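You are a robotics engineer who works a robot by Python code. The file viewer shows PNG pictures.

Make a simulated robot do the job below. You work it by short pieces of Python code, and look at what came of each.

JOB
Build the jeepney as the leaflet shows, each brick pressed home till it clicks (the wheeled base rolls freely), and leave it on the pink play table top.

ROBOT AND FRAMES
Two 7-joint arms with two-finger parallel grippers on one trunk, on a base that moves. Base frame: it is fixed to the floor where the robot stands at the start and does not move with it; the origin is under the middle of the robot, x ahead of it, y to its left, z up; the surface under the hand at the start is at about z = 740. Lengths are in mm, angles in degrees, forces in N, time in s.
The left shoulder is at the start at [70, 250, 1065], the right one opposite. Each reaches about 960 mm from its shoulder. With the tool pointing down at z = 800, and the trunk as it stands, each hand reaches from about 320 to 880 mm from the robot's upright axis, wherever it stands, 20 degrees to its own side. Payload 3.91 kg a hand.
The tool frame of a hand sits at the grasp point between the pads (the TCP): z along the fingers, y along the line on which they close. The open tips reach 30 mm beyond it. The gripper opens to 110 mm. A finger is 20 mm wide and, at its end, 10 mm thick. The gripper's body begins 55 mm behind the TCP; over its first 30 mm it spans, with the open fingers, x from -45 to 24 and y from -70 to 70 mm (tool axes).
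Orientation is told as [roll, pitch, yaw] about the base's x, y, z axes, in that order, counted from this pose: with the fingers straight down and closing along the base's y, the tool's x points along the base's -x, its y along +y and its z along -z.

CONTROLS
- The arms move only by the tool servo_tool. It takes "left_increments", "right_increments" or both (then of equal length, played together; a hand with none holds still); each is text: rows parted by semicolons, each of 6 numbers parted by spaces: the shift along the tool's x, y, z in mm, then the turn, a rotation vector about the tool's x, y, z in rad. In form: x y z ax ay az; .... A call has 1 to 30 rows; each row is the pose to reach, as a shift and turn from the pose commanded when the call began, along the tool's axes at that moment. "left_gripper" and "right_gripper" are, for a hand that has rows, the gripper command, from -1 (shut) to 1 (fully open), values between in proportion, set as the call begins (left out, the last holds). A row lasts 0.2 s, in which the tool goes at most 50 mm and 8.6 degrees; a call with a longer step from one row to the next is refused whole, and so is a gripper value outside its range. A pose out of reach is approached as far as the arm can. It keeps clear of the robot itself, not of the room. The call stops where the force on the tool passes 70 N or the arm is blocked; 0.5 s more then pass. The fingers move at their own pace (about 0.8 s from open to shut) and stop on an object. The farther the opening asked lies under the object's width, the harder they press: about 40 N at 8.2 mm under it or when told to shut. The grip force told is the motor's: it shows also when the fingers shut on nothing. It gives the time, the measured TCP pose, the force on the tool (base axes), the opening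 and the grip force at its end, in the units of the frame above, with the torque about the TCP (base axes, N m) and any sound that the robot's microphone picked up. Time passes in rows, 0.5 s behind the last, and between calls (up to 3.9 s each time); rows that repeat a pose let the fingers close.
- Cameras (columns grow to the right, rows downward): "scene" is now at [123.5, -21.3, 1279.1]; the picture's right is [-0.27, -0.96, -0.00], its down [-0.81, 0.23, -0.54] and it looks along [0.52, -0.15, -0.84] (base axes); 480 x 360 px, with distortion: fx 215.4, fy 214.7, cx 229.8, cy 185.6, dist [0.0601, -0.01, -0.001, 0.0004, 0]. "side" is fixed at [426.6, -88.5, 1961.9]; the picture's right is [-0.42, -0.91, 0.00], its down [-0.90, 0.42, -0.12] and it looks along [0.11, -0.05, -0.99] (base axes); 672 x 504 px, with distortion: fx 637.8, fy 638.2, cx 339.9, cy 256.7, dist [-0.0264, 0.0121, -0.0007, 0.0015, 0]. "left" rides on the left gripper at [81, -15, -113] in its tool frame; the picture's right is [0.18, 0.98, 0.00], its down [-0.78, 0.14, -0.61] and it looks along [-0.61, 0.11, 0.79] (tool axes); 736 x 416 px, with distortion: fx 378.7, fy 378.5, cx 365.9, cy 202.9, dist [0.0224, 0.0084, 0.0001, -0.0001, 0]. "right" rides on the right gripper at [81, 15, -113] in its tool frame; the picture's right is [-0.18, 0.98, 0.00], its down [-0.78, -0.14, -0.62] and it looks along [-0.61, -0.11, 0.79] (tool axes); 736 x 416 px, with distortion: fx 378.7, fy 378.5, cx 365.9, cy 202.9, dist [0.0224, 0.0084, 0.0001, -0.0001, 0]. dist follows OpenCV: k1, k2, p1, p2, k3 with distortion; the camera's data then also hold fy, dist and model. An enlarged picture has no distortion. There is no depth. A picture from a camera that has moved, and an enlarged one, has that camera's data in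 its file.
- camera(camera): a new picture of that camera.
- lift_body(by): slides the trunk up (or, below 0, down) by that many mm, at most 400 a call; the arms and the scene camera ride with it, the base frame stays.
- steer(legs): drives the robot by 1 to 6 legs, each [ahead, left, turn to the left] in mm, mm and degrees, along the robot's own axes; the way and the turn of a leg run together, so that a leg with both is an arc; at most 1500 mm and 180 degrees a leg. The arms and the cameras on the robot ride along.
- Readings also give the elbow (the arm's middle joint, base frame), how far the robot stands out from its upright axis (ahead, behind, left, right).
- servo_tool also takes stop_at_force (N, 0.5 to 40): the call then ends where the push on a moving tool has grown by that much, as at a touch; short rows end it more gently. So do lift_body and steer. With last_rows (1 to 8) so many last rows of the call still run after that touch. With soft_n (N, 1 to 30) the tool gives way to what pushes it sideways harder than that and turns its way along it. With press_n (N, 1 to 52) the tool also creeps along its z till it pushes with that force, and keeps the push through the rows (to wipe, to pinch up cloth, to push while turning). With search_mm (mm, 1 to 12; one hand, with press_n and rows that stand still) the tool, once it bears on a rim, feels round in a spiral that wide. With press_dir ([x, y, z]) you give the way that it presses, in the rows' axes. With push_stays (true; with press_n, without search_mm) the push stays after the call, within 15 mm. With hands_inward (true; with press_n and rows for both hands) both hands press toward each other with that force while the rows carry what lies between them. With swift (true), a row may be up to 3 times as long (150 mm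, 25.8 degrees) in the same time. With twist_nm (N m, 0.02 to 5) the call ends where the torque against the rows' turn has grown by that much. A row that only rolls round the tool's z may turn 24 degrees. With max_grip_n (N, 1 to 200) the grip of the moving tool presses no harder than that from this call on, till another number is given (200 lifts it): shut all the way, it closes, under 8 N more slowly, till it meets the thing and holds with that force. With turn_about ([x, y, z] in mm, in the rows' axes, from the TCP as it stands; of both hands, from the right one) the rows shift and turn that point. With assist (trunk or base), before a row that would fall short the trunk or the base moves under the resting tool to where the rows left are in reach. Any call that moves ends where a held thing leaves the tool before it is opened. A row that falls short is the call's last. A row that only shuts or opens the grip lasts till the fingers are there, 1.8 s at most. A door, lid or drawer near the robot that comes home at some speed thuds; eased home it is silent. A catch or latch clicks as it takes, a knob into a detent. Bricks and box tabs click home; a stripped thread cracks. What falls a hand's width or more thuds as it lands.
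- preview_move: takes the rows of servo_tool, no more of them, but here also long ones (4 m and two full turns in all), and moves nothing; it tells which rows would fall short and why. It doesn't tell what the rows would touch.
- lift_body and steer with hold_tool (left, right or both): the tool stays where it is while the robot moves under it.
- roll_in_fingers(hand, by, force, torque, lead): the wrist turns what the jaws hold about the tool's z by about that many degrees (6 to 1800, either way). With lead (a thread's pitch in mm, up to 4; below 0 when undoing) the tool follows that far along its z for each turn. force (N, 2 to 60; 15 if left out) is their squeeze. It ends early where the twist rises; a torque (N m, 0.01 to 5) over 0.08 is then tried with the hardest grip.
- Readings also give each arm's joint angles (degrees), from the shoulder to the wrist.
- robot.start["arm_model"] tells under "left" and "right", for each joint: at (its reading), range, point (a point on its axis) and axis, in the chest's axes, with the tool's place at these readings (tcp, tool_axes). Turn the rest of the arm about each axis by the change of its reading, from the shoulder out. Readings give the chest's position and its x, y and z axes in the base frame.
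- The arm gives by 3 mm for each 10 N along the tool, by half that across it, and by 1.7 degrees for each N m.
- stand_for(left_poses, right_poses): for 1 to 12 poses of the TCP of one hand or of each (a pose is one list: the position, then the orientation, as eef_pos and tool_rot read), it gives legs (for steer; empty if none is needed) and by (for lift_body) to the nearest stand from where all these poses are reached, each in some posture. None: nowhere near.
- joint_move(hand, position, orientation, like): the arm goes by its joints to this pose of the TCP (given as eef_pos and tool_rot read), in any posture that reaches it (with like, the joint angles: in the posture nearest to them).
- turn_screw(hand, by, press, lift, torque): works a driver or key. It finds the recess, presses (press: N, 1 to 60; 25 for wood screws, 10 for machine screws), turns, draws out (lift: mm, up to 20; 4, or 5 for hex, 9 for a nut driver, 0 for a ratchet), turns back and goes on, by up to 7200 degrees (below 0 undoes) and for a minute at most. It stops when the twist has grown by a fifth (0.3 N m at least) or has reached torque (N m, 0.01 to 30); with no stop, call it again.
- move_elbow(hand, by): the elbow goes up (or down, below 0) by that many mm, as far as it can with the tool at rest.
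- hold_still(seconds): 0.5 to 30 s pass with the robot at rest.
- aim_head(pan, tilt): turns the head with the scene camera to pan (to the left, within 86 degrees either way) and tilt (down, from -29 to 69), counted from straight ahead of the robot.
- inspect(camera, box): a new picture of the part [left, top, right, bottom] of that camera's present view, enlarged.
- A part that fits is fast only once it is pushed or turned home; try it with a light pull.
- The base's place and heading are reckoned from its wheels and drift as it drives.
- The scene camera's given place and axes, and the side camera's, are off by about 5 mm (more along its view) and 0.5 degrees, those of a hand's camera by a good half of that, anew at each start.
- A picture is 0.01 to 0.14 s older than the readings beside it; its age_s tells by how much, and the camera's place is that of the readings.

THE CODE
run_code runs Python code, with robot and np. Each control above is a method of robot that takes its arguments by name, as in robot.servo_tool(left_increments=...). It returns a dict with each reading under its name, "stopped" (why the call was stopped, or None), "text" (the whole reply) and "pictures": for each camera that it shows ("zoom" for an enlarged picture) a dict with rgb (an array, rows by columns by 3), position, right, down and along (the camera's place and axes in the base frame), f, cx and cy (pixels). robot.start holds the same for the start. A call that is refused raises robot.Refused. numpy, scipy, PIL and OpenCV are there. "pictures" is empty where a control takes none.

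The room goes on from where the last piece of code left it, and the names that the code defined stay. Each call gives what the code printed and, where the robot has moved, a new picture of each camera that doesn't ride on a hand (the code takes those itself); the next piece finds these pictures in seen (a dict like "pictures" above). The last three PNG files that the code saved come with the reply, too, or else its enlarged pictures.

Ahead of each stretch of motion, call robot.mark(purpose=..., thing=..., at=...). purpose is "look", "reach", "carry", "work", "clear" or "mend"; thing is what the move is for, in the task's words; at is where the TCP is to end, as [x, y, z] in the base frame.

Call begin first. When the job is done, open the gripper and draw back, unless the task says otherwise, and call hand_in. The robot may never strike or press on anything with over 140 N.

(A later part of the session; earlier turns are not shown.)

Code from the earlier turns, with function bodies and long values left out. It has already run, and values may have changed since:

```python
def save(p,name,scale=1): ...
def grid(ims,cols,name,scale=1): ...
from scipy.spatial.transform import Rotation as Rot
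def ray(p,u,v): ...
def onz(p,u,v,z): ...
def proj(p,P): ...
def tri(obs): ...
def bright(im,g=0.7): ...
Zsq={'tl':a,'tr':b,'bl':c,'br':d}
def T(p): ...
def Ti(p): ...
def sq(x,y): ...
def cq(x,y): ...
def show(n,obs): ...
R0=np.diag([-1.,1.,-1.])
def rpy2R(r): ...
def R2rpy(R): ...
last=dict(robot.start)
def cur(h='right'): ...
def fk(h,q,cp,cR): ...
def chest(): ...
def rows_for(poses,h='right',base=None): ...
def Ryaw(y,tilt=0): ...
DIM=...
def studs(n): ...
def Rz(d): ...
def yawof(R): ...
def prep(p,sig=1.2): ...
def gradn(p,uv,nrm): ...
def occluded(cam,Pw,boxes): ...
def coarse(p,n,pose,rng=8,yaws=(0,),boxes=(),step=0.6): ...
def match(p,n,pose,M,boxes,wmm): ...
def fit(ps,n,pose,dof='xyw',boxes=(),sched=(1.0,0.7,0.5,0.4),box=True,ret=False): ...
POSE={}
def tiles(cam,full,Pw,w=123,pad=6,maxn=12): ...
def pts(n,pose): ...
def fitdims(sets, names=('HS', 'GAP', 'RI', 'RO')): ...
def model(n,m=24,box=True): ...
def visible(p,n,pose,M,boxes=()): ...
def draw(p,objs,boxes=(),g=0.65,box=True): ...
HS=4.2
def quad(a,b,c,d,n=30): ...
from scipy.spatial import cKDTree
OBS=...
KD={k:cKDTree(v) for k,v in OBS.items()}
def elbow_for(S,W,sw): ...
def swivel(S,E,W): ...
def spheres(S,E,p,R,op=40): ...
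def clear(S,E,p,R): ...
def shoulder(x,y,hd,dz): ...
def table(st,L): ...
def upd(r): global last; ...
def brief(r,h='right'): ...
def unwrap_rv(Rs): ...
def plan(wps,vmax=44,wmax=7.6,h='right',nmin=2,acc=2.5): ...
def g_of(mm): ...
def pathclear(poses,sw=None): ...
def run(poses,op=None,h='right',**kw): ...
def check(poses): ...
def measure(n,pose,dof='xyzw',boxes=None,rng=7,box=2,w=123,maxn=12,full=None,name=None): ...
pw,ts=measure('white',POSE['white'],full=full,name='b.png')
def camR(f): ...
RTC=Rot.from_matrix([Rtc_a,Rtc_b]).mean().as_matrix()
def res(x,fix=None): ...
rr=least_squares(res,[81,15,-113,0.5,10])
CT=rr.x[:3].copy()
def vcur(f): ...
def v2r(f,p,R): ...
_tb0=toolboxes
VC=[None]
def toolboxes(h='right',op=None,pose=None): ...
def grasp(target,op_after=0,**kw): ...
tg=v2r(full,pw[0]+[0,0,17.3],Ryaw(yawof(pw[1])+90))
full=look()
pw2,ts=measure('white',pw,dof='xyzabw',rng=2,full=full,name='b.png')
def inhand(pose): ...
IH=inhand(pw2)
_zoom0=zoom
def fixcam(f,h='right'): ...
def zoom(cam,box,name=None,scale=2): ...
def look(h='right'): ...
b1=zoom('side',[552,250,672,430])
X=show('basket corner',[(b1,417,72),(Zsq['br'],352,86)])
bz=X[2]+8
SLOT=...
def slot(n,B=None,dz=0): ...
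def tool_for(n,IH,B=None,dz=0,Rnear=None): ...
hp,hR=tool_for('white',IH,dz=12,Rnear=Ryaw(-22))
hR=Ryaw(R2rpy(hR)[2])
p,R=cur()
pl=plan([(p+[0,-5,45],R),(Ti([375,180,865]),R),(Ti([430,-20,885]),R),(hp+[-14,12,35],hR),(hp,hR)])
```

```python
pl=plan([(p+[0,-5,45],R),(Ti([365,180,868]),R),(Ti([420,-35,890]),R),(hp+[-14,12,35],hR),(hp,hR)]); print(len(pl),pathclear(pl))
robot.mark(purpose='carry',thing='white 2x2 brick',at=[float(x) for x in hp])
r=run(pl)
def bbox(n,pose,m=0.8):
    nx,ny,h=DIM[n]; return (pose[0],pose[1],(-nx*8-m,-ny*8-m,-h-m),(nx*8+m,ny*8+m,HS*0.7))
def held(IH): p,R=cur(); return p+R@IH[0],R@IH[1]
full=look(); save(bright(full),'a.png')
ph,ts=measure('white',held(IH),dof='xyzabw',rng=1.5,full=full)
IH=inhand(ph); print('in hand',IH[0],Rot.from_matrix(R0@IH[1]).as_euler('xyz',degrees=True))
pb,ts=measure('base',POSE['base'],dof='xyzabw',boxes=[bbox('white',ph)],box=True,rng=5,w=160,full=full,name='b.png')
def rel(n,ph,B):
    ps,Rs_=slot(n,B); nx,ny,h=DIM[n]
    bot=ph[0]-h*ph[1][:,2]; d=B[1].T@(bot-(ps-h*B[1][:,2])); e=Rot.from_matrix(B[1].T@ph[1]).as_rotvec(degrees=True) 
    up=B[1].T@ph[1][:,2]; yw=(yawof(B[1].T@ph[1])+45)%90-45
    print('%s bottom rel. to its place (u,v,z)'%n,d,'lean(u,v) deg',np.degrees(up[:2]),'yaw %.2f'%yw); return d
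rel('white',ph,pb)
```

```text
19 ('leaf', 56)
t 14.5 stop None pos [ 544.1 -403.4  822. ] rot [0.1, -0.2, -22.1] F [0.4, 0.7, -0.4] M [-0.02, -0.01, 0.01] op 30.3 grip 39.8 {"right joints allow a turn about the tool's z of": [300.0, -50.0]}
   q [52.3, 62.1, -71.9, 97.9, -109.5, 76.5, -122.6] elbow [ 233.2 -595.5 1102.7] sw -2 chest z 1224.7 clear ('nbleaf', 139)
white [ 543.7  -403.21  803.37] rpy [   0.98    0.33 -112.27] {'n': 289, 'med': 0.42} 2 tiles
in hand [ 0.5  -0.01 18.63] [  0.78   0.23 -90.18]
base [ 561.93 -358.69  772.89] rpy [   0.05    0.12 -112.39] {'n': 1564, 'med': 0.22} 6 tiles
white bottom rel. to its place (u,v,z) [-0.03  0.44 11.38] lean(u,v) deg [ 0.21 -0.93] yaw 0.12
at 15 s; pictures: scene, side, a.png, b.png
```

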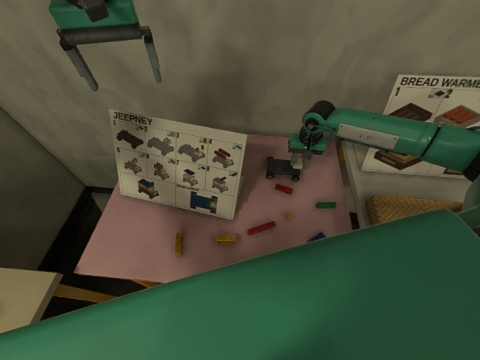

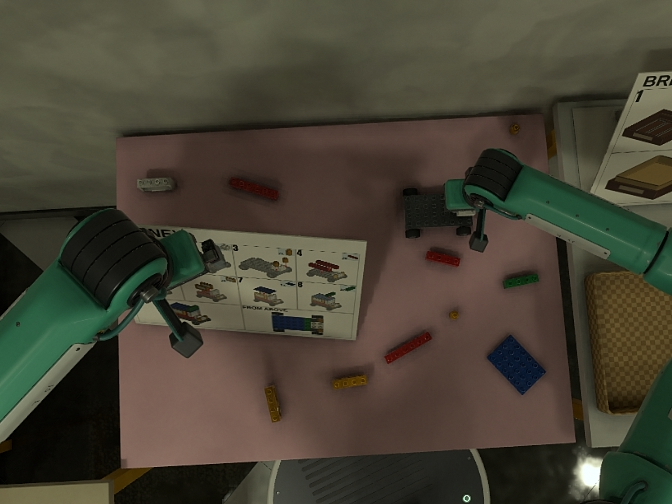

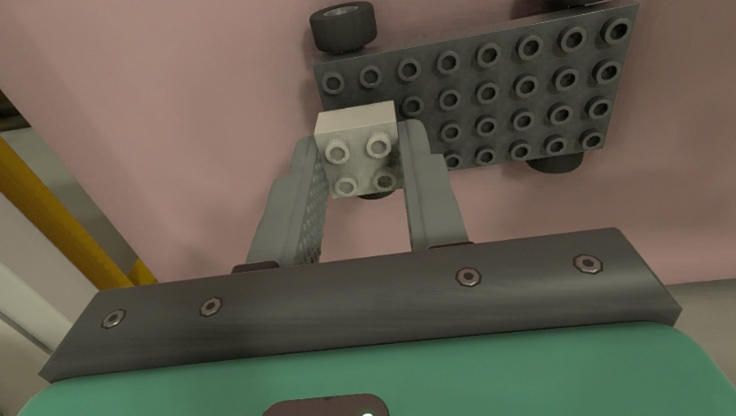

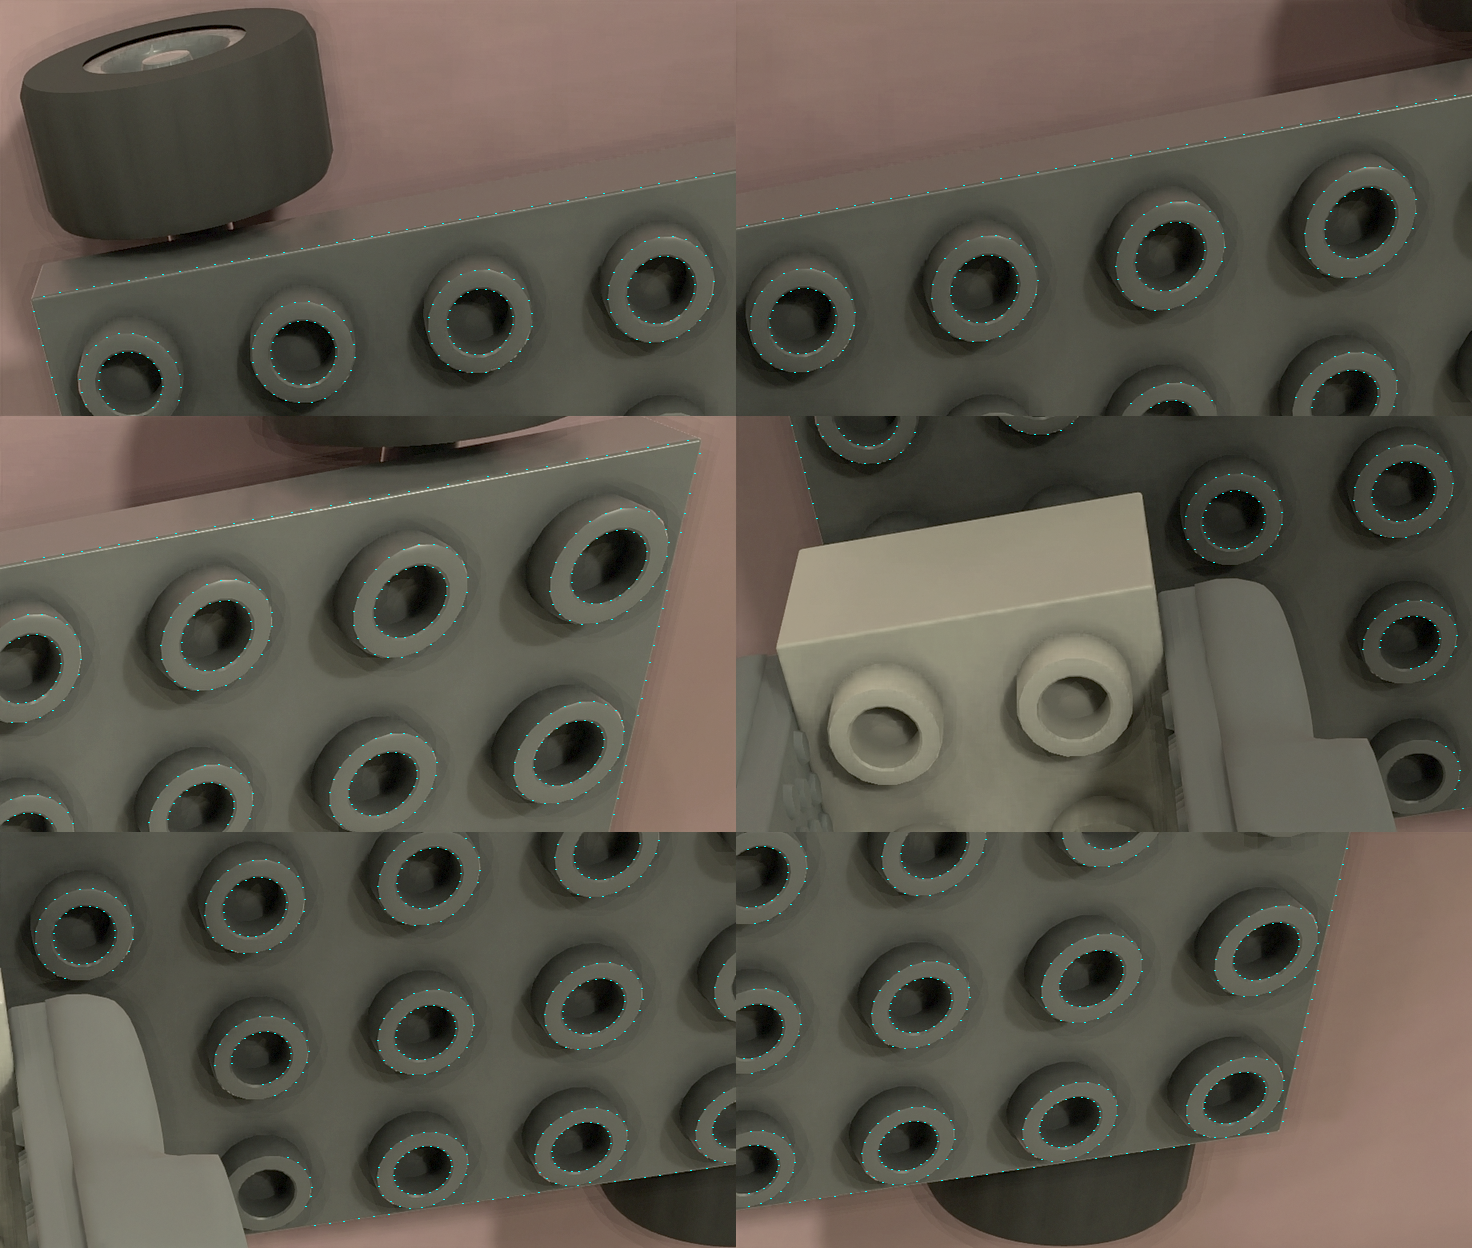

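```python
POSE['base']=pb
def descend(n,IH,B,zs,**kw):
    R=cur()[1]; pl=[tool_for(n,IH,B,z,R) for z in zs]; return run(pl,**kw)
robot.mark(purpose='carry',thing='white 2x2 brick',at=[float(x) for x in tool_for('white',IH,pb,0,cur()[1])[0]])
r=descend('white',IH,pb,[8,5.5,4,2.5,1,0,-1,-2],stop_at_force=4); print(r['text'].split('\n')[-3:])
full=look(); save(bright(full),'a.png')
ph,ts=measure('white',held(IH),dof='xyzabw',rng=0,full=full)
pb,ts=measure('base',POSE['base'],dof='xyzabw',boxes=[bbox('white',ph)],box=True,rng=3,w=160,full=full)
print(inhand(ph)[0]); rel('white',ph,pb)
```

```text
t 16.4 stop stopped in row 7 (right hand): the force on the tool changed by as much as was asked; the commanded pose now lies on the row's line, as far along as the tool got pos [ 543.6 -405.4  814.3] rot [0.1, 1.0, -22.0] F [0.4, 0.6, 0.7] M [0.04, -0.02, 0.01] op 30.3 grip 39.8 {"right joints allow a turn about the tool's z of": [300.0, -50.0], 'stopped in row 7 (right hand)': "the force on the tool changed by as much as was asked; the commanded pose now lies on the row's line, as far along as the tool got"}
   q [51.9, 61.5, -72.1, 96.6, -108.8, 76.5, -123.5] elbow [ 237.6 -590.6 1100.1] sw -2 chest z 1224.7 clear ('nbleaf', 137)
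['chest axes: [[1.0, 0.0, -0.0038], [0.0, 1.0, 0.001], [0.0038, -0.001, 1.0]]', 'head pan, tilt: [-15.9, 57.2]', "stopped in row 7 (right hand): the force on the tool changed by as much as was asked; the commanded pose now lies on the row's line, as far along as the tool got"]
white [ 542.84 -405.06  795.68] rpy [  -0.22    0.32 -112.17] {'n': 300, 'med': 0.41} 2 tiles
base [ 561.62 -359.49  772.58] rpy [  -0.06    0.14 -112.33] {'n': 2379, 'med': 0.22} 9 tiles
[ 0.51 -0.   18.63]
white bottom rel. to its place (u,v,z) [ 1.17 -0.14  4.03] lean(u,v) deg [0.18 0.15] yaw 0.16
at 16 s; pictures: scene, side, a.png
```

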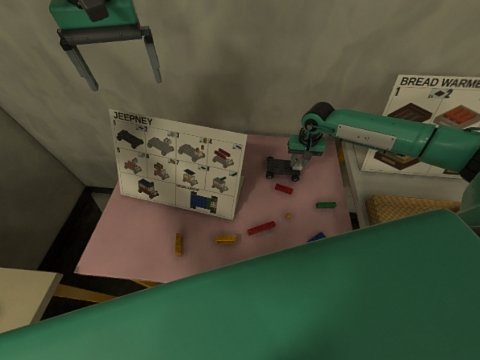

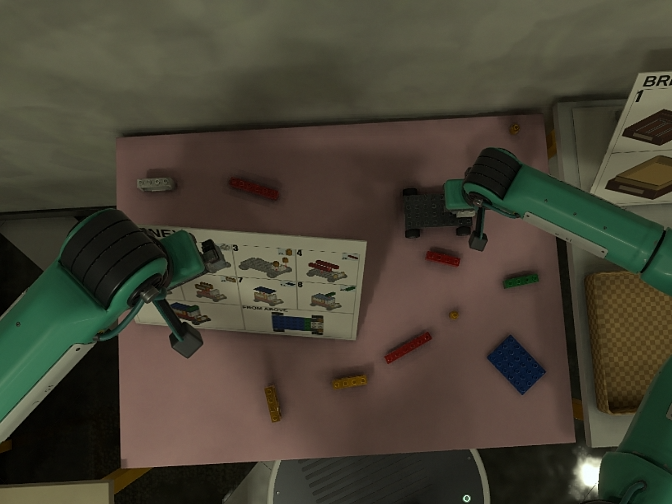

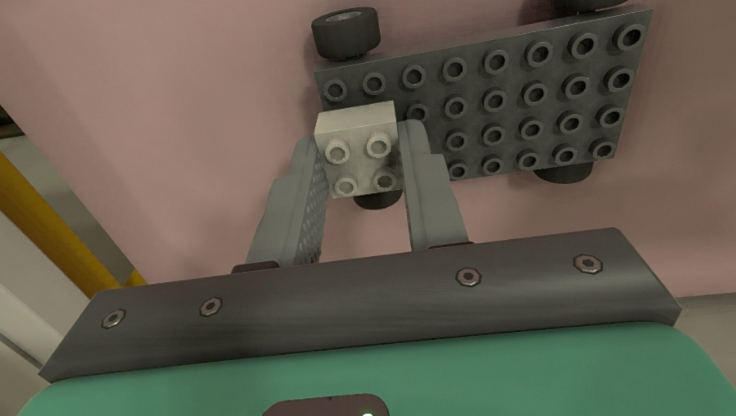

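```python
POSE['base']=pb; IH=inhand(ph)
def remeasure(n,extra=(),dof='xyzabw',rng=2.5,name=None):
    global IH,ph,pb
    full=look(); save(bright(full),'a.png')
    ph,ts=measure(n,held(IH),dof=dof,rng=0,full=full); IH=inhand(ph)
    pb,ts=measure('base',POSE['base'],dof='xyzabw',boxes=[bbox(n,ph)]+[bbox(k,slot(k)) for k in extra],box=True,rng=rng,w=160,full=full,name=name); POSE['base']=pb
    print('in hand',IH[0]); return rel(n,ph,pb)
def shift_for(n,z):
    # pure shift that brings the held brick's bottom over its place, z mm above home
    ps,_=slot(n,pb); h=DIM[n][2]; bot=ph[0]-h*ph[1][:,2]; p,R=cur()
    return p+(ps+(z-h)*pb[1][:,2]-bot),R
p,R=cur()
r=run([(p+[0,0,1.2],R),shift_for('white',5.2)])
remeasure('white')
```

```text
t 17.1 stop None pos [ 542.4 -403.2  814.9] rot [0.1, 1.0, -22.0] F [0.5, 0.3, 0.8] M [-0.01, 0.01, 0.01] op 30.3 grip 39.8 {"right joints allow a turn about the tool's z of": [300.0, -50.0]}
   q [51.9, 61.6, -72.1, 96.9, -108.9, 76.6, -123.2] elbow [ 234.7 -594.4 1099.6] sw -2 chest z 1224.7 clear ('nbleaf', 139)
white [ 541.65 -402.87  796.26] rpy [  -0.26    0.28 -112.19] {'n': 300, 'med': 0.43} 2 tiles
base [ 561.31 -358.84  772.63] rpy [  -0.04    0.18 -112.63] {'n': 1391, 'med': 0.24} 6 tiles
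in hand [ 0.5  -0.01 18.65]
white bottom rel. to its place (u,v,z) [ 0.1  -1.3   4.58] lean(u,v) deg [0.1  0.22] yaw 0.44
at 17 s; pictures: scene, side, a.png
```

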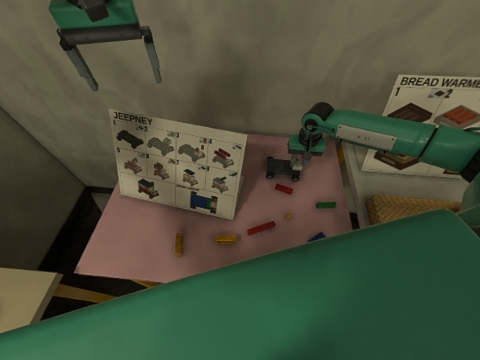

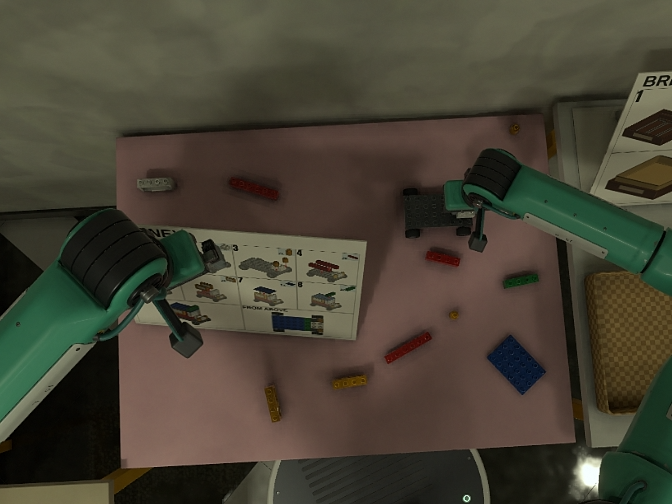

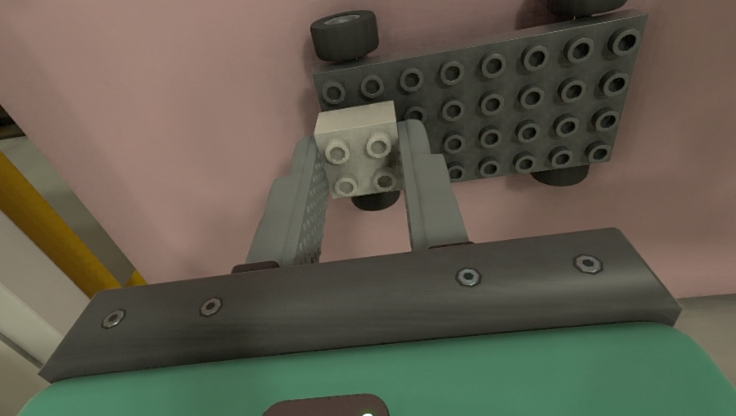

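```python
robot.mark(purpose='work',thing='white 2x2 brick',at=[float(x) for x in shift_for('white',0)[0]])
r=upd(robot.servo_tool(right_increments='0 0 0 0 0 0; 0 0 0 0 0 0',press_n=25,search_mm=2.5)); brief(r); print(r['text'].split('head pan')[1])
remeasure('white',rng=5)
```

```text
t 22.0 stop stopped in row 2 (right hand): it sank and bears again, or is held from two sides; the commanded pose is now the measured one pos [ 545.  -403.6  809.6] rot [0.0, 0.6, -22.7] F [0.8, -0.5, 2.4] M [0.07, 0.03, -0.01] op 30.3 grip 39.8 {'left_mean force': [-0.02, 0.02, 0.09], 'right_mean force': [-0.76, 0.37, 9.64], "right joints allow a turn about the tool's z of": [300.0, -50.0], 'the right tool went since the first touch': [2.8, -0.8, -4.2], 'heard': 'click', 'stopped in row 2 (right hand)': 'it sank and bears again, or is held from two sides; the commanded pose is now the measured one'}
   q [51.6, 61.0, -72.0, 96.1, -109.5, 76.2, -122.9] elbow [ 236.7 -588.3 1098.6] sw -2 chest z 1224.4 clear ('nbtab', 137)
, tilt: [-15.9, 57.2]
heard: click
stopped in row 2 (right hand): it sank and bears again, or is held from two sides; the commanded pose is now the measured one
white [ 544.33 -403.32  791.06] rpy [   0.31    0.19 -112.87] {'n': 286, 'med': 0.36} 2 tiles
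base [ 562.93 -358.98  772.09] rpy [   0.05    0.1  -113.02] {'n': 2165, 'med': 0.23} 9 tiles
in hand [ 0.54  0.   18.54]
white bottom rel. to its place (u,v,z) [ 0.02  0.32 -0.14] lean(u,v) deg [ 0.09 -0.25] yaw 0.15
at 22 s; pictures: scene, side, a.png
```

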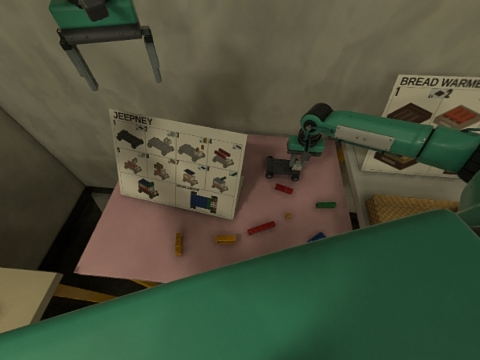

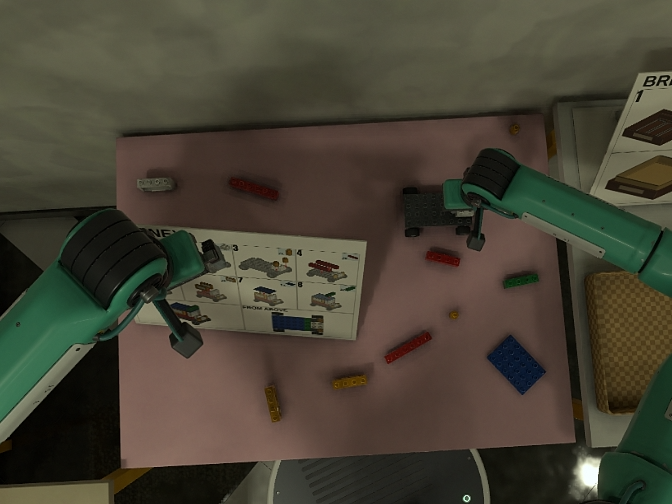

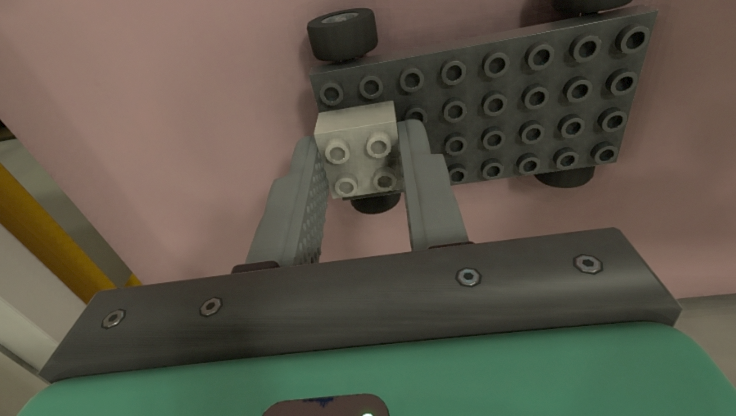

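```python
PLACED=['white']
def release(op,thing):
    p,R=cur(); robot.mark(purpose='clear',thing=thing,at=[float(x) for x in p+[0,0,40]])
    r=upd(robot.servo_tool(right_increments='0 0 0 0 0 0',right_gripper=g_of(op))); print('op',last['right_opening'],'F',last['right_contact_force'],r.get('heard'))
release(44,'white 2x2 brick')
p,R=cur(); Rl=Ryaw(-23); hov=POSE['lampA'][0]+[0,0,48]-4.5*Rl[:,0]
pl=plan([(p+[0,0,32],R),(p*0.45+hov*0.55+[0,0,45],Rl),(hov,Rl)]); print(len(pl),pathclear(pl))
robot.mark(purpose='reach',thing='yellow round lamp brick',at=[float(x) for x in hov])
r=run(pl)
full=look(); save(bright(full),'a.png')
pa,ts=measure('lampA',POSE['lampA'],dof='xy',full=full)
pa,ts=measure('lampA',pa,dof='xyz',full=full,rng=0,name='b.png')
for n in('red6A','red4'):
    try: q,_=measure(n,POSE[n],full=full,w=200); print(q[0]-POSE[n][0])
    except Exception as e: print(n,e)
```

```text
op 44.4 F [-0.9, 0.1, -1.1] None
8 ('leaf', 109)
t 24.8 stop None pos [ 375.5 -306.2  806.3] rot [0.2, 0.1, -22.6] F [-0.2, 0.3, -0.1] M [0.04, -0.01, 0.0] op 44.4 grip 0.1 {"right joints allow a turn about the tool's z of": [310.0, -80.0]}
   q [41.4, 67.3, -76.4, 126.8, -124.0, 75.9, -95.8] elbow [ 188.3 -609.6 1098.4] sw 1 chest z 1224.8 clear ('leaf', 110)
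lampA [ 369.97 -301.38  758.7 ] rpy [ 0.   0.  -0.4] {'n': 64, 'med': 0.43} 1 tiles
lampA [ 370.72 -301.81  756.95] rpy [ 0.   0.  -0.4] {'n': 66, 'med': 0.43} 1 tiles
red6A [ 352.84 -195.63  755.13] rpy [  0.     0.   -85.34] {'n': 38, 'med': 0.44} 1 tiles
[-0.29  2.34 -3.57]
red4 'NoneType' object is not subscriptable
at 25 s; pictures: scene, side, a.png, b.png
```

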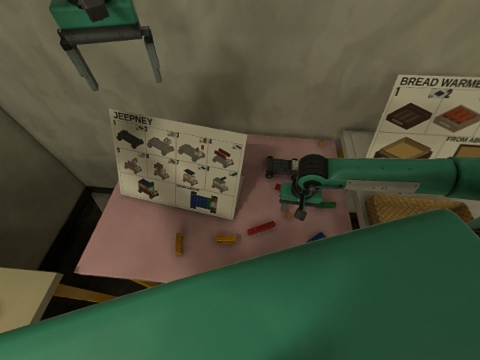

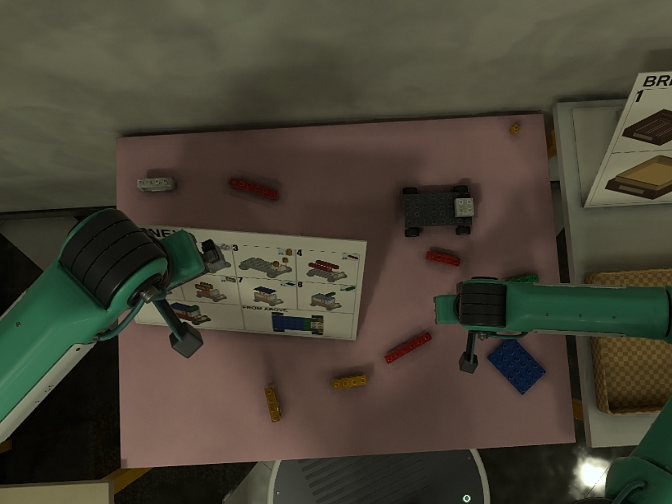

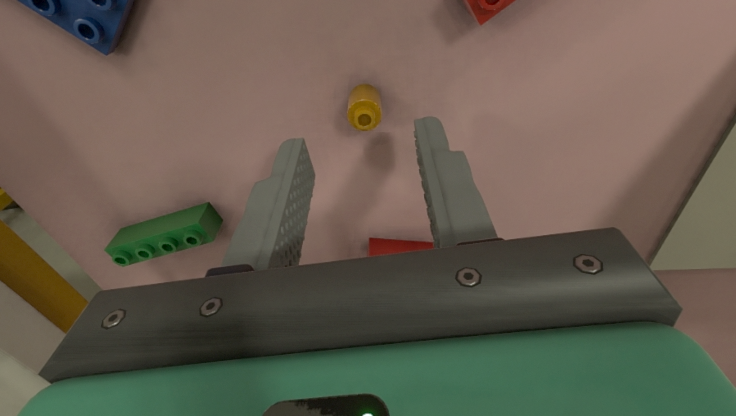

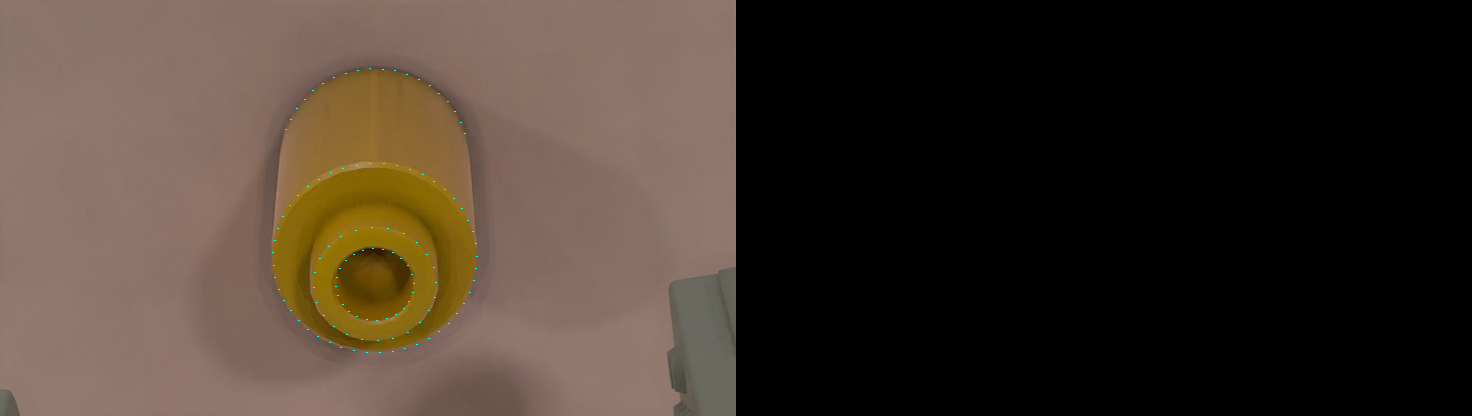

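```python
q,_=measure('green',POSE['green'],full=full); POSE['green']=q
zt=q[0][2]
o=np.array(full['position']); d=pa[0]-o; pa=(o+d*(zt-o[2])/d[2],pa[1]); print(pa[0])
for rl in(7.6,7.7,7.8,7.9):
    RL=rl; qq,info=fit(ts,'lampA',pa,'xy',toolboxes(),sched=(0.4,0.3,0.25),box=2); print(rl,qq[0],info)
RL=7.75
```

```text
green [ 373.69 -447.19  757.42] rpy [   0.     0.  -103.9] {'n': 910, 'med': 0.47} 4 tiles
[ 370.54 -301.69  757.42]
7.6 [ 370.53 -301.62  757.42] {'n': 57, 'med': 0.76}
7.7 [ 370.5  -301.67  757.42] {'n': 63, 'med': 0.36}
7.8 [ 370.53 -301.71  757.42] {'n': 59, 'med': 0.54}
7.9 [ 370.57 -301.72  757.42] {'n': 55, 'med': 0.6}
at 25 s; pictures: 155_zoom.png, 156_zoom.png, 157_zoom.png
```

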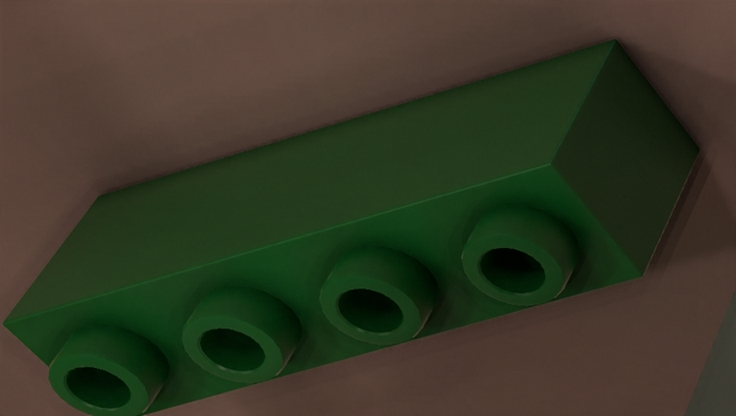

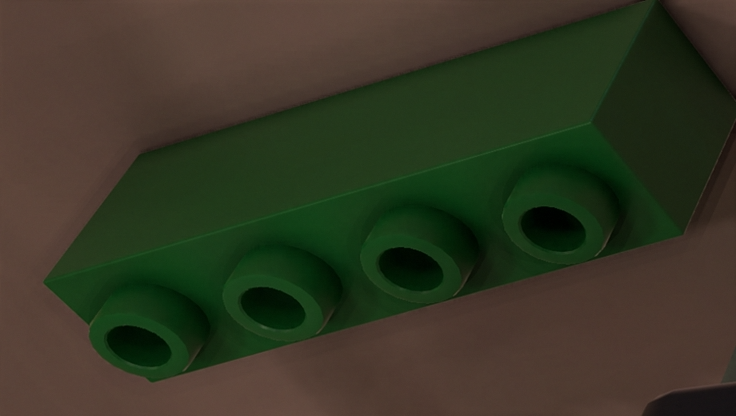

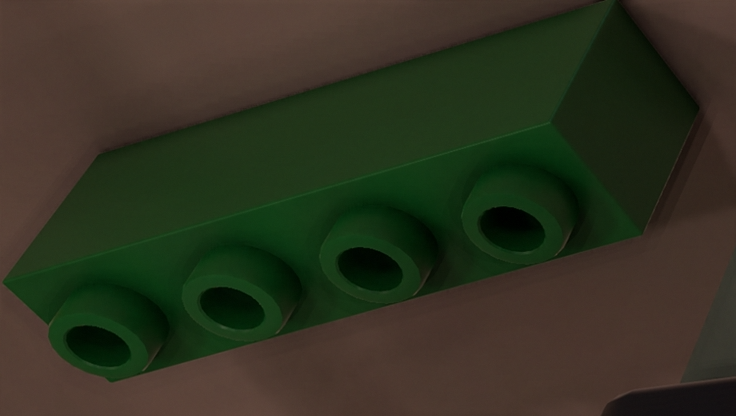

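```python
RL=7.72
_run0=run
def run(poses,op=None,h='right',**kw):
    r=_run0(poses,op,h,**kw); p,R=cur(h); print('   miss',p-poses[-1][0],'rot',Rot.from_matrix(R@poses[-1][1].T).as_rotvec(degrees=True)); return r
tg=(pa[0]+[0,0,16.8]-4.5*Rl[:,0],Rl)
robot.mark(purpose='reach',thing='yellow round lamp brick',at=[float(x) for x in tg[0]])
r=grasp(tg)
full=look(); save(bright(full),'a.png')
ph,ts=measure('lampA',pa,dof='xyz',rng=2,full=full)
ph,ts=measure('lampA',ph,dof='xyzab',rng=0,full=full,name='b.png')
IH=inhand(ph); print('in hand',IH[0],'axis in tool',np.degrees(IH[1][:2,2]))
```

```text
t 26.0 stop None pos [ 373.9 -303.9  773.2] rot [-0.3, -0.2, -23.2] F [-0.1, -0.1, 0.5] M [0.0, 0.03, 0.0] op 44.4 grip 0.0 {"right joints allow a turn about the tool's z of": [320.0, -80.0]}
   q [38.9, 65.0, -77.9, 123.6, -127.9, 73.8, -94.8] elbow [ 190.2 -603.3 1083.8] sw 1 chest z 1224.7 clear ('leaf', 110)
   miss [-0.78 -0.45 -1.02] rot [-0.35 -0.07 -0.2 ]
t 26.8 stop None pos [ 374.  -303.8  773.2] rot [-0.2, -0.1, -23.2] F [0.5, 0.5, 0.0] M [0.02, 0.02, -0.01] op 14.7 grip 39.6 {'left_mean force': [-0.19, 0.1, 0.05], 'right_mean force': [0.0, 0.09, 0.04], "right joints allow a turn about the tool's z of": [320.0, -80.0]}
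   q [38.9, 65.0, -77.8, 123.6, -127.7, 73.8, -94.9] elbow [ 190.2 -603.3 1083.8] sw 1 chest z 1224.7 clear ('leaf', 110)
lampA [ 369.98 -302.27  757.99] rpy [ 0.   0.  -0.4] {'n': 57, 'med': 0.43} 1 tiles
lampA [ 369.59 -302.    758.74] rpy [-0.23 -0.39 -0.4 ] {'n': 51, 'med': 0.51} 1 tiles
in hand [ 4.79 -0.03 14.45] axis in tool [ 0.35 -0.14]
at 27 s; pictures: scene, side, a.png, b.png
```

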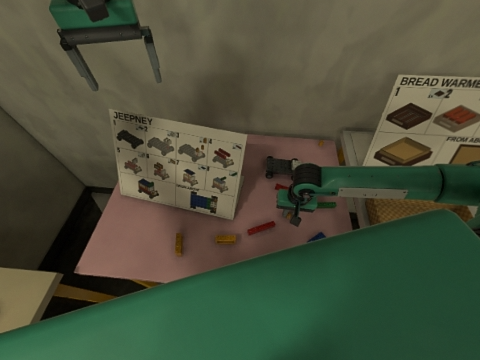

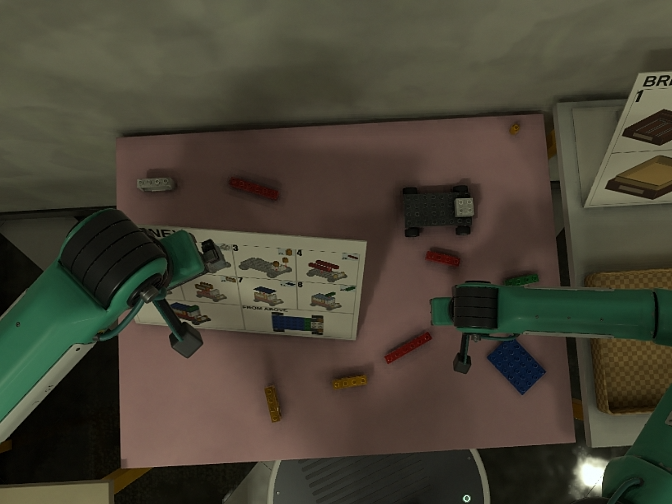

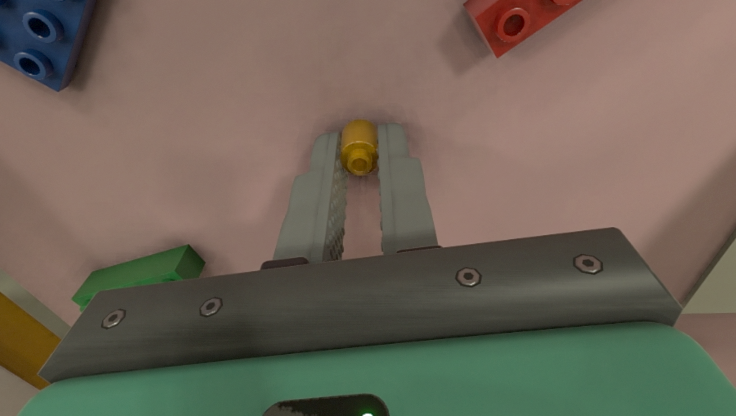

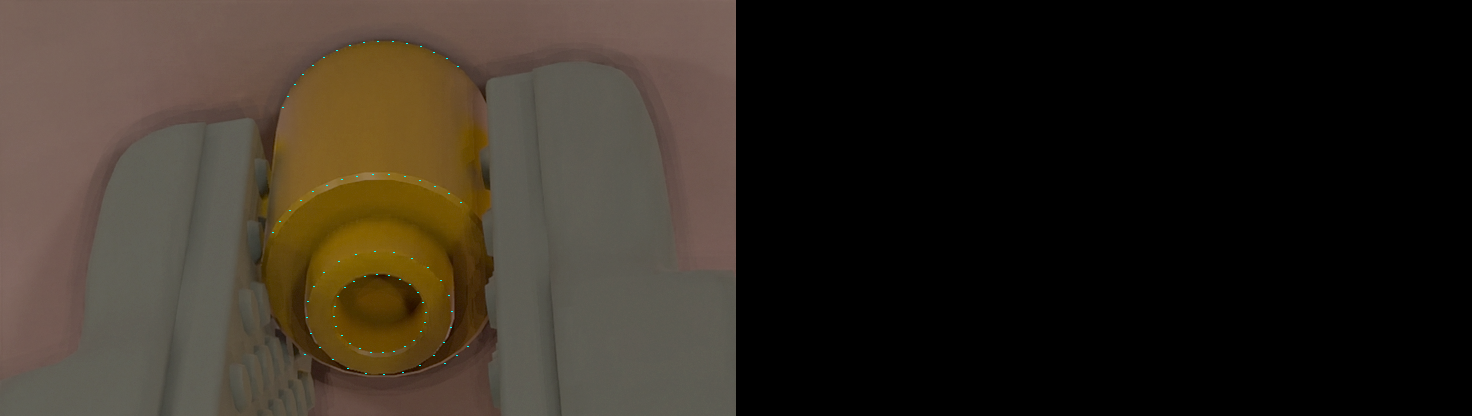

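```python
zs=[]
for n in('blue','red6A','green'):
    q,_=measure(n,POSE[n],full=full,rng=4); zs.append(np.r_[q[0][:2],q[0][2]-DIM[n][2]])
zs=np.array(zs); print(zs); c=np.linalg.solve(np.c_[zs[:,:2],np.ones(3)],zs[:,2]); ztab=c@np.r_[ph[0][:2],1]; print('table under lamp',ztab,np.degrees(c[:2]))
o=np.array(full['position']); d=ph[0]-o; ph=(o+d*(ztab+19.2-o[2])/d[2],np.eye(3))
ph,info=fit(ts,'lampA',ph,'xy',toolboxes(),sched=(0.4,0.3,0.25),box=2); IH=inhand(ph); print(info,IH[0])
save(draw(ts[0],[('lampA',ph)],toolboxes(),box=2),'a.png',1.5)
```

```text
blue [ 234.96 -369.18  745.33] rpy [   0.     0.  -162.3] {'n': 443, 'med': 0.56} 4 tiles
red6A [ 351.78 -196.57  758.03] rpy [  0.     0.   -85.69] {'n': 106, 'med': 0.34} 2 tiles
Traceback (most recent call last):
  File "code9", line 94, in fit
    ms=[(p,)+match(p,n,pose,M,boxes,w) for p in ps]; ms=[m for m in ms if len(m[1])]
             ~~~~~^^^^^^^^^^^^^^^^^^^^
  File "code9", line 78, in match
    ok,uv,nr=visible(p,n,pose,M,boxes); i=np.where(ok)[0]
             ~~~~~~~^^^^^^^^^^^^^^^^^^
  File "code12", line 28, in visible
    ok,uv,nr=_vis0(p,n,pose,M,boxes); P,Tn,K=M; idx=np.where(K>=3)[0]
             ~~~~~^^^^^^^^^^^^^^^^^^
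  File "code9", line 52, in visible
    P,Tn,K=M; Pw=P@pose[1].T+pose[0]; uv=proj(p,Pw); H,W=p['rgb'].shape[:2]
                   ~~~~^^^
TypeError: 'NoneType' object is not subscriptable
at 27 s; pictures: 171_zoom.png, 172_zoom.png, 173_zoom.png
```

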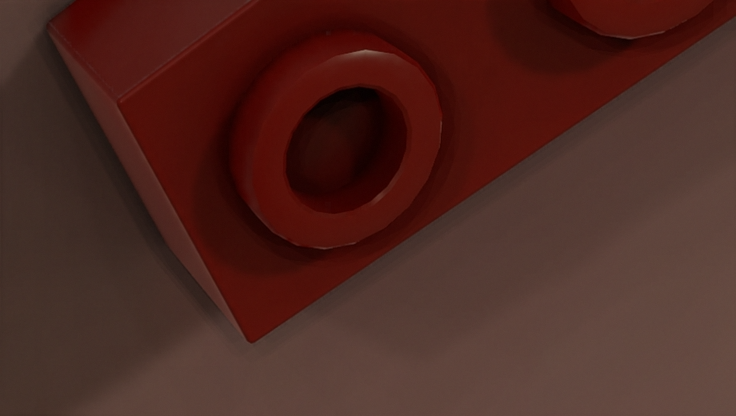

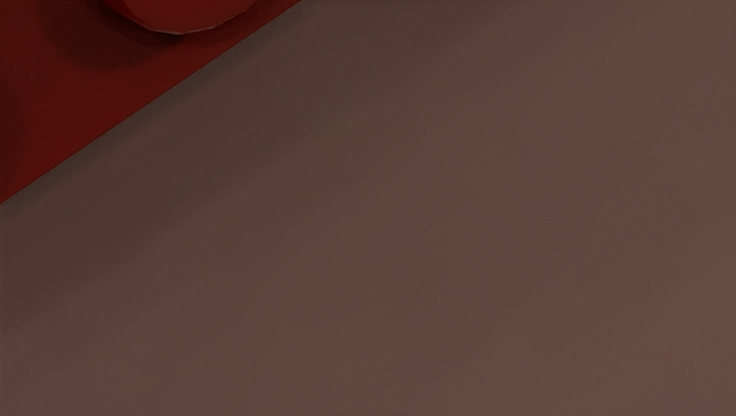

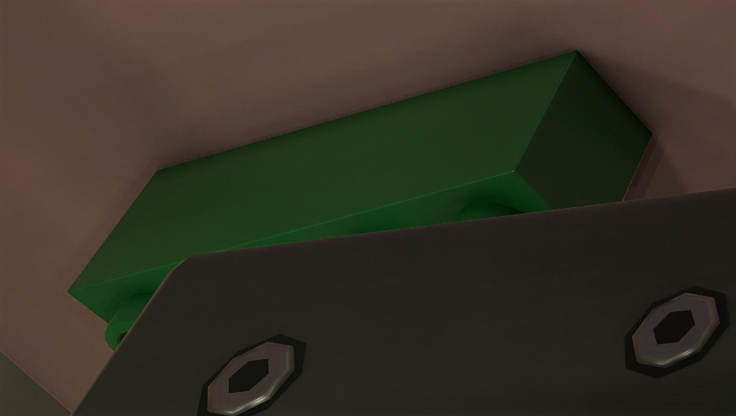

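```python
ztab=738.85
d=ph[0]-o; ph=(o+d*(ztab+19.2-o[2])/d[2],np.eye(3))
ph,info=fit(ts,'lampA',ph,'xy',toolboxes(),sched=(0.4,0.3,0.25),box=2); IH=inhand(ph); print(info,IH[0])
B=POSE['base']; yb=yawof(B[1])
def lamp_tool(n,z,dv=0,du=0,B=None,Rt=None):
    B=POSE['base'] if B is None else B; ps,_=slot(n,B,z); return ps+dv*B[1][:,1]+du*B[1][:,0]-Rt@IH[0],Rt
p,R=cur(); Rt=Rz(yb+90-R2rpy(R)[2])@R
h1=lamp_tool('lampA',36,2.5,Rt=Rt); h2=lamp_tool('lampA',10,2.0,Rt=Rt)
pl=plan([(p+[5,-2,40],R),(h1[0]+[-45,20,18],Rt),h1,h2],vmax=36); print(len(pl),pathclear(pl)); print(np.array([T(x[0]) for x in pl]))
```

```text
{'n': 52, 'med': 0.47} [ 4.37 -0.13 15.14]
11 ('leaf', 108)
[[ 460.43 -143.18  783.42]
 [ 463.62 -143.17  807.04]
 [ 485.73 -147.2   830.77]
 [ 516.7  -154.78  842.7 ]
 [ 548.91 -162.55  850.67]
 [ 581.72 -169.87  856.23]
 [ 615.05 -176.14  859.62]
 [ 648.83 -179.82  859.24]
 [ 680.98 -180.76  848.64]
 [ 685.44 -180.8   826.59]
 [ 685.11 -180.76  816.37]]
at 27 s; pictures: none, as the robot has not moved
```

```python
def line(a,b,n): return [(a[0]+(b[0]-a[0])*t,b[1]) for t in (1-np.cos(np.linspace(0,1,n+1)[1:]*np.pi))/2]
pl=plan([(p+[5,-2,40],R),(h1[0]+[-45,20,14],Rt),h1],vmax=40)+line(h1,h2,4)
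robot.mark(purpose='carry',thing='yellow round lamp brick',at=[float(x) for x in h2[0]])
r=run(pl)
def mbase(n,full,rng=2.5,name=None):
    global ph,pb
    ph=held(IH)
    pb,ts=measure('base',POSE['base'],dof='xyzabw',boxes=[bbox(n,ph)]+[bbox(k,slot(k)) for k in PLACED],box=True,rng=rng,w=160,full=full,name=name); POSE['base']=pb
    return rel(n,ph,pb)
def lampcheck(n,full,name=None):
    q,ts=measure(n,held(IH),dof='xy',boxes=[bbox(k,slot(k)) for k in PLACED],rng=0,full=full,name=name); print('lamp in hand moved by',inhand(q)[0]-IH[0]); return q
full=look(); save(bright(full),'a.png')
mbase('lampA',full); q=lampcheck('lampA',full,'b.png')
```

```text
t 29.7 stop None pos [ 569.7 -420.9  817.4] rot [-0.2, -0.1, -23.1] F [0.8, 0.5, 0.5] M [-0.01, -0.03, 0.02] op 14.7 grip 39.8 {"right joints allow a turn about the tool's z of": [330.0, -40.0]}
   q [52.3, 59.8, -70.4, 91.4, -109.1, 77.0, -126.2] elbow [ 246.3 -585.7 1097.6] sw -3 chest z 1225.2 clear ('wall', 113)
   miss [0.72 1.36 1.03] rot [ 0.    0.   -0.08]
base [ 563.44 -357.9   772.48] rpy [  -0.01    0.1  -112.88] {'n': 1333, 'med': 0.23} 6 tiles
lampA bottom rel. to its place (u,v,z) [-0.24  1.92 10.67] lean(u,v) deg [-0.1  -0.01] yaw 22.98
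lampA [ 565.63 -419.31  802.25] rpy [0.  0.  0.1] {'n': 41, 'med': 0.57} 1 tiles
lamp in hand moved by [ 0.03  0.05 -0.  ]
at 30 s; pictures: scene, side, a.png, b.png
```

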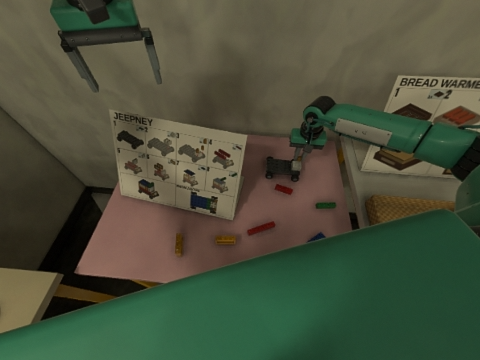

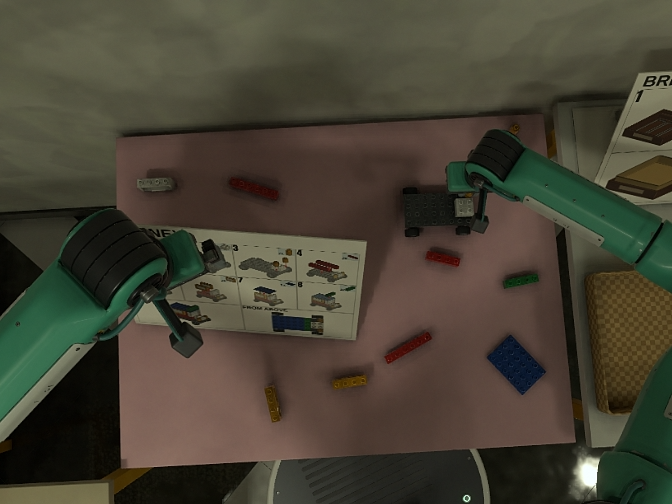

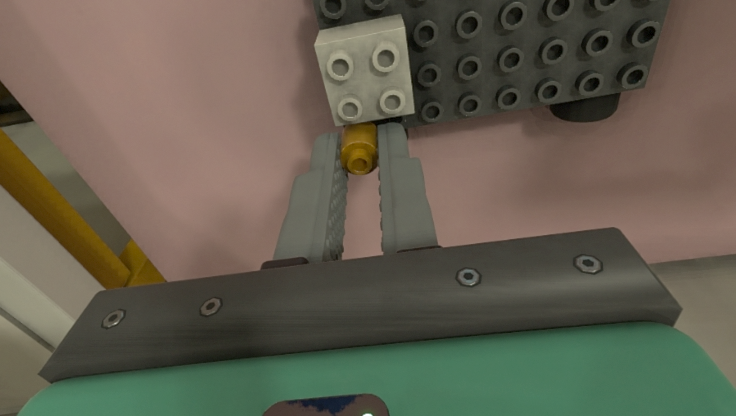

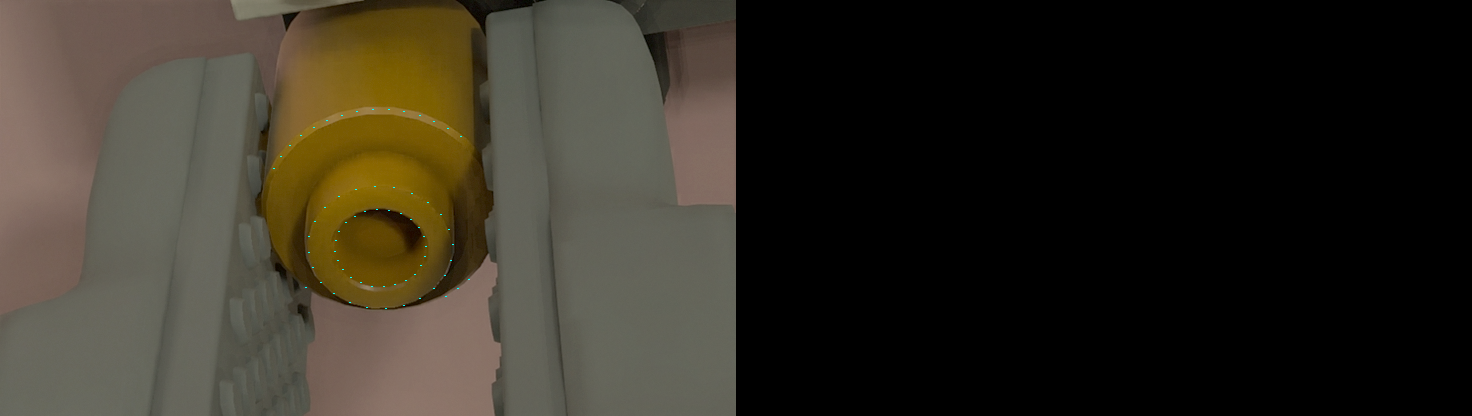

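```python
tg=shift_for('lampA',5.3); tg=(tg[0]+0.1*pb[1][:,1],tg[1])
r=run(line(cur(),tg,3))
full=look(); save(bright(full),'a.png'); mbase('lampA',full);
```

```text
t 30.6 stop None pos [ 567.  -421.1  811.2] rot [-0.2, -0.1, -23.2] F [0.3, 0.6, -1.4] M [-0.01, 0.0, -0.01] op 14.7 grip 40.0 {"right joints allow a turn about the tool's z of": [330.0, -40.0]}
   q [51.9, 59.8, -70.5, 91.5, -109.4, 76.5, -126.0] elbow [ 243.7 -584.1 1097.8] sw -2 chest z 1225.2 clear ('wall', 116)
   miss [-0.93 -0.69 -0.83] rot [-0.  -0.  -0.1]
base [ 563.14 -358.28  771.36] rpy [   0.02    0.13 -113.41] {'n': 1245, 'med': 0.26} 6 tiles
lampA bottom rel. to its place (u,v,z) [0.3  0.16 5.61] lean(u,v) deg [-0.13  0.02] yaw 23.41
at 31 s; pictures: scene, side, a.png
```

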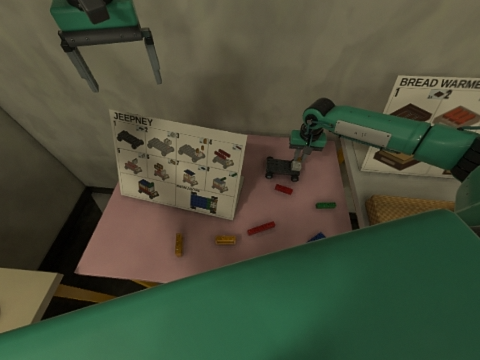

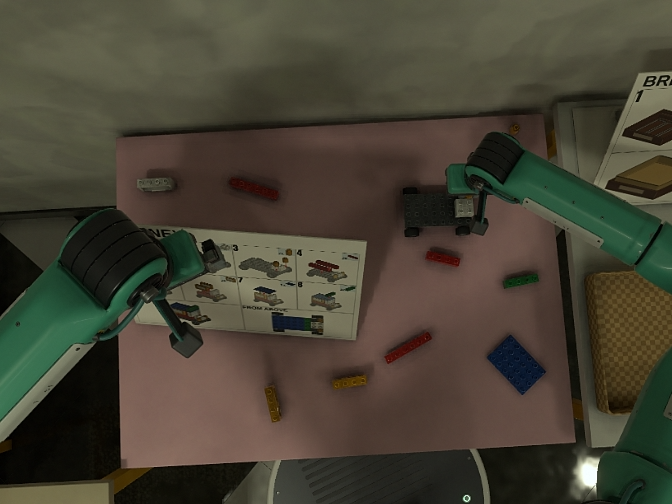

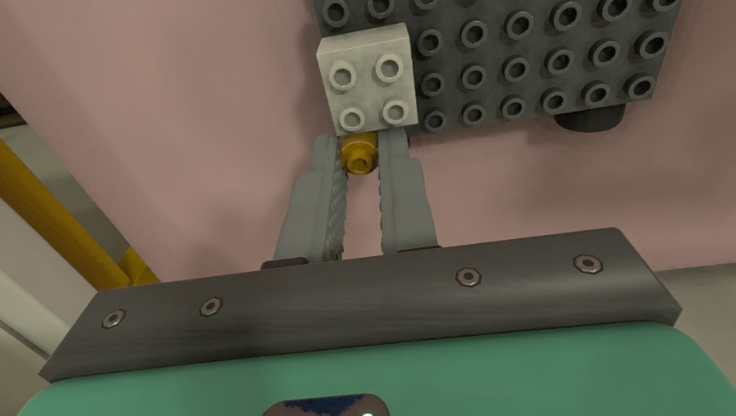

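```python
tg=shift_for('lampA',0); p,R=cur()
robot.mark(purpose='work',thing='yellow round lamp brick',at=[float(x) for x in tg[0]])
pl=[shift_for('lampA',z) for z in (4.8,3.8,2.8,1.8,0.8,0,-0.8)]
r=run(pl,stop_at_force=4)
full=look(); save(bright(full),'a.png'); mbase('lampA',full); q=lampcheck('lampA',full,'b.png')
```

```text
t 32.5 stop stopped in row 6 (right hand): the force on the tool changed by as much as was asked; the commanded pose now lies on the row's line, as far along as the tool got pos [ 567.6 -420.5  809.9] rot [-0.2, -0.1, -23.2] F [-0.6, 0.2, 1.3] M [0.0, -0.02, -0.02] op 14.7 grip 40.6 {"right joints allow a turn about the tool's z of": [330.0, -40.0], 'stopped in row 6 (right hand)': "the force on the tool changed by as much as was asked; the commanded pose now lies on the row's line, as far along as the tool got"}
   q [51.8, 59.6, -70.6, 91.2, -109.5, 76.3, -126.1] elbow [ 245.1 -586.6 1096.3] sw -2 chest z 1225.2 clear ('wall', 115)
   miss [0.62 0.25 5.11] rot [0. 0. 0.]
base [ 563.05 -356.69  772.23] rpy [   0.01    0.13 -113.92] {'n': 1176, 'med': 0.27} 6 tiles
lampA bottom rel. to its place (u,v,z) [0.71 1.69 3.44] lean(u,v) deg [-0.13  0.01] yaw 23.92
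lampA [ 563.52 -418.9   794.75] rpy [0. 0. 0.] {'n': 48, 'med': 0.53} 1 tiles
lamp in hand moved by [ 0.04  0.05 -0.  ]
at 32 s; pictures: scene, side, a.png, b.png
```

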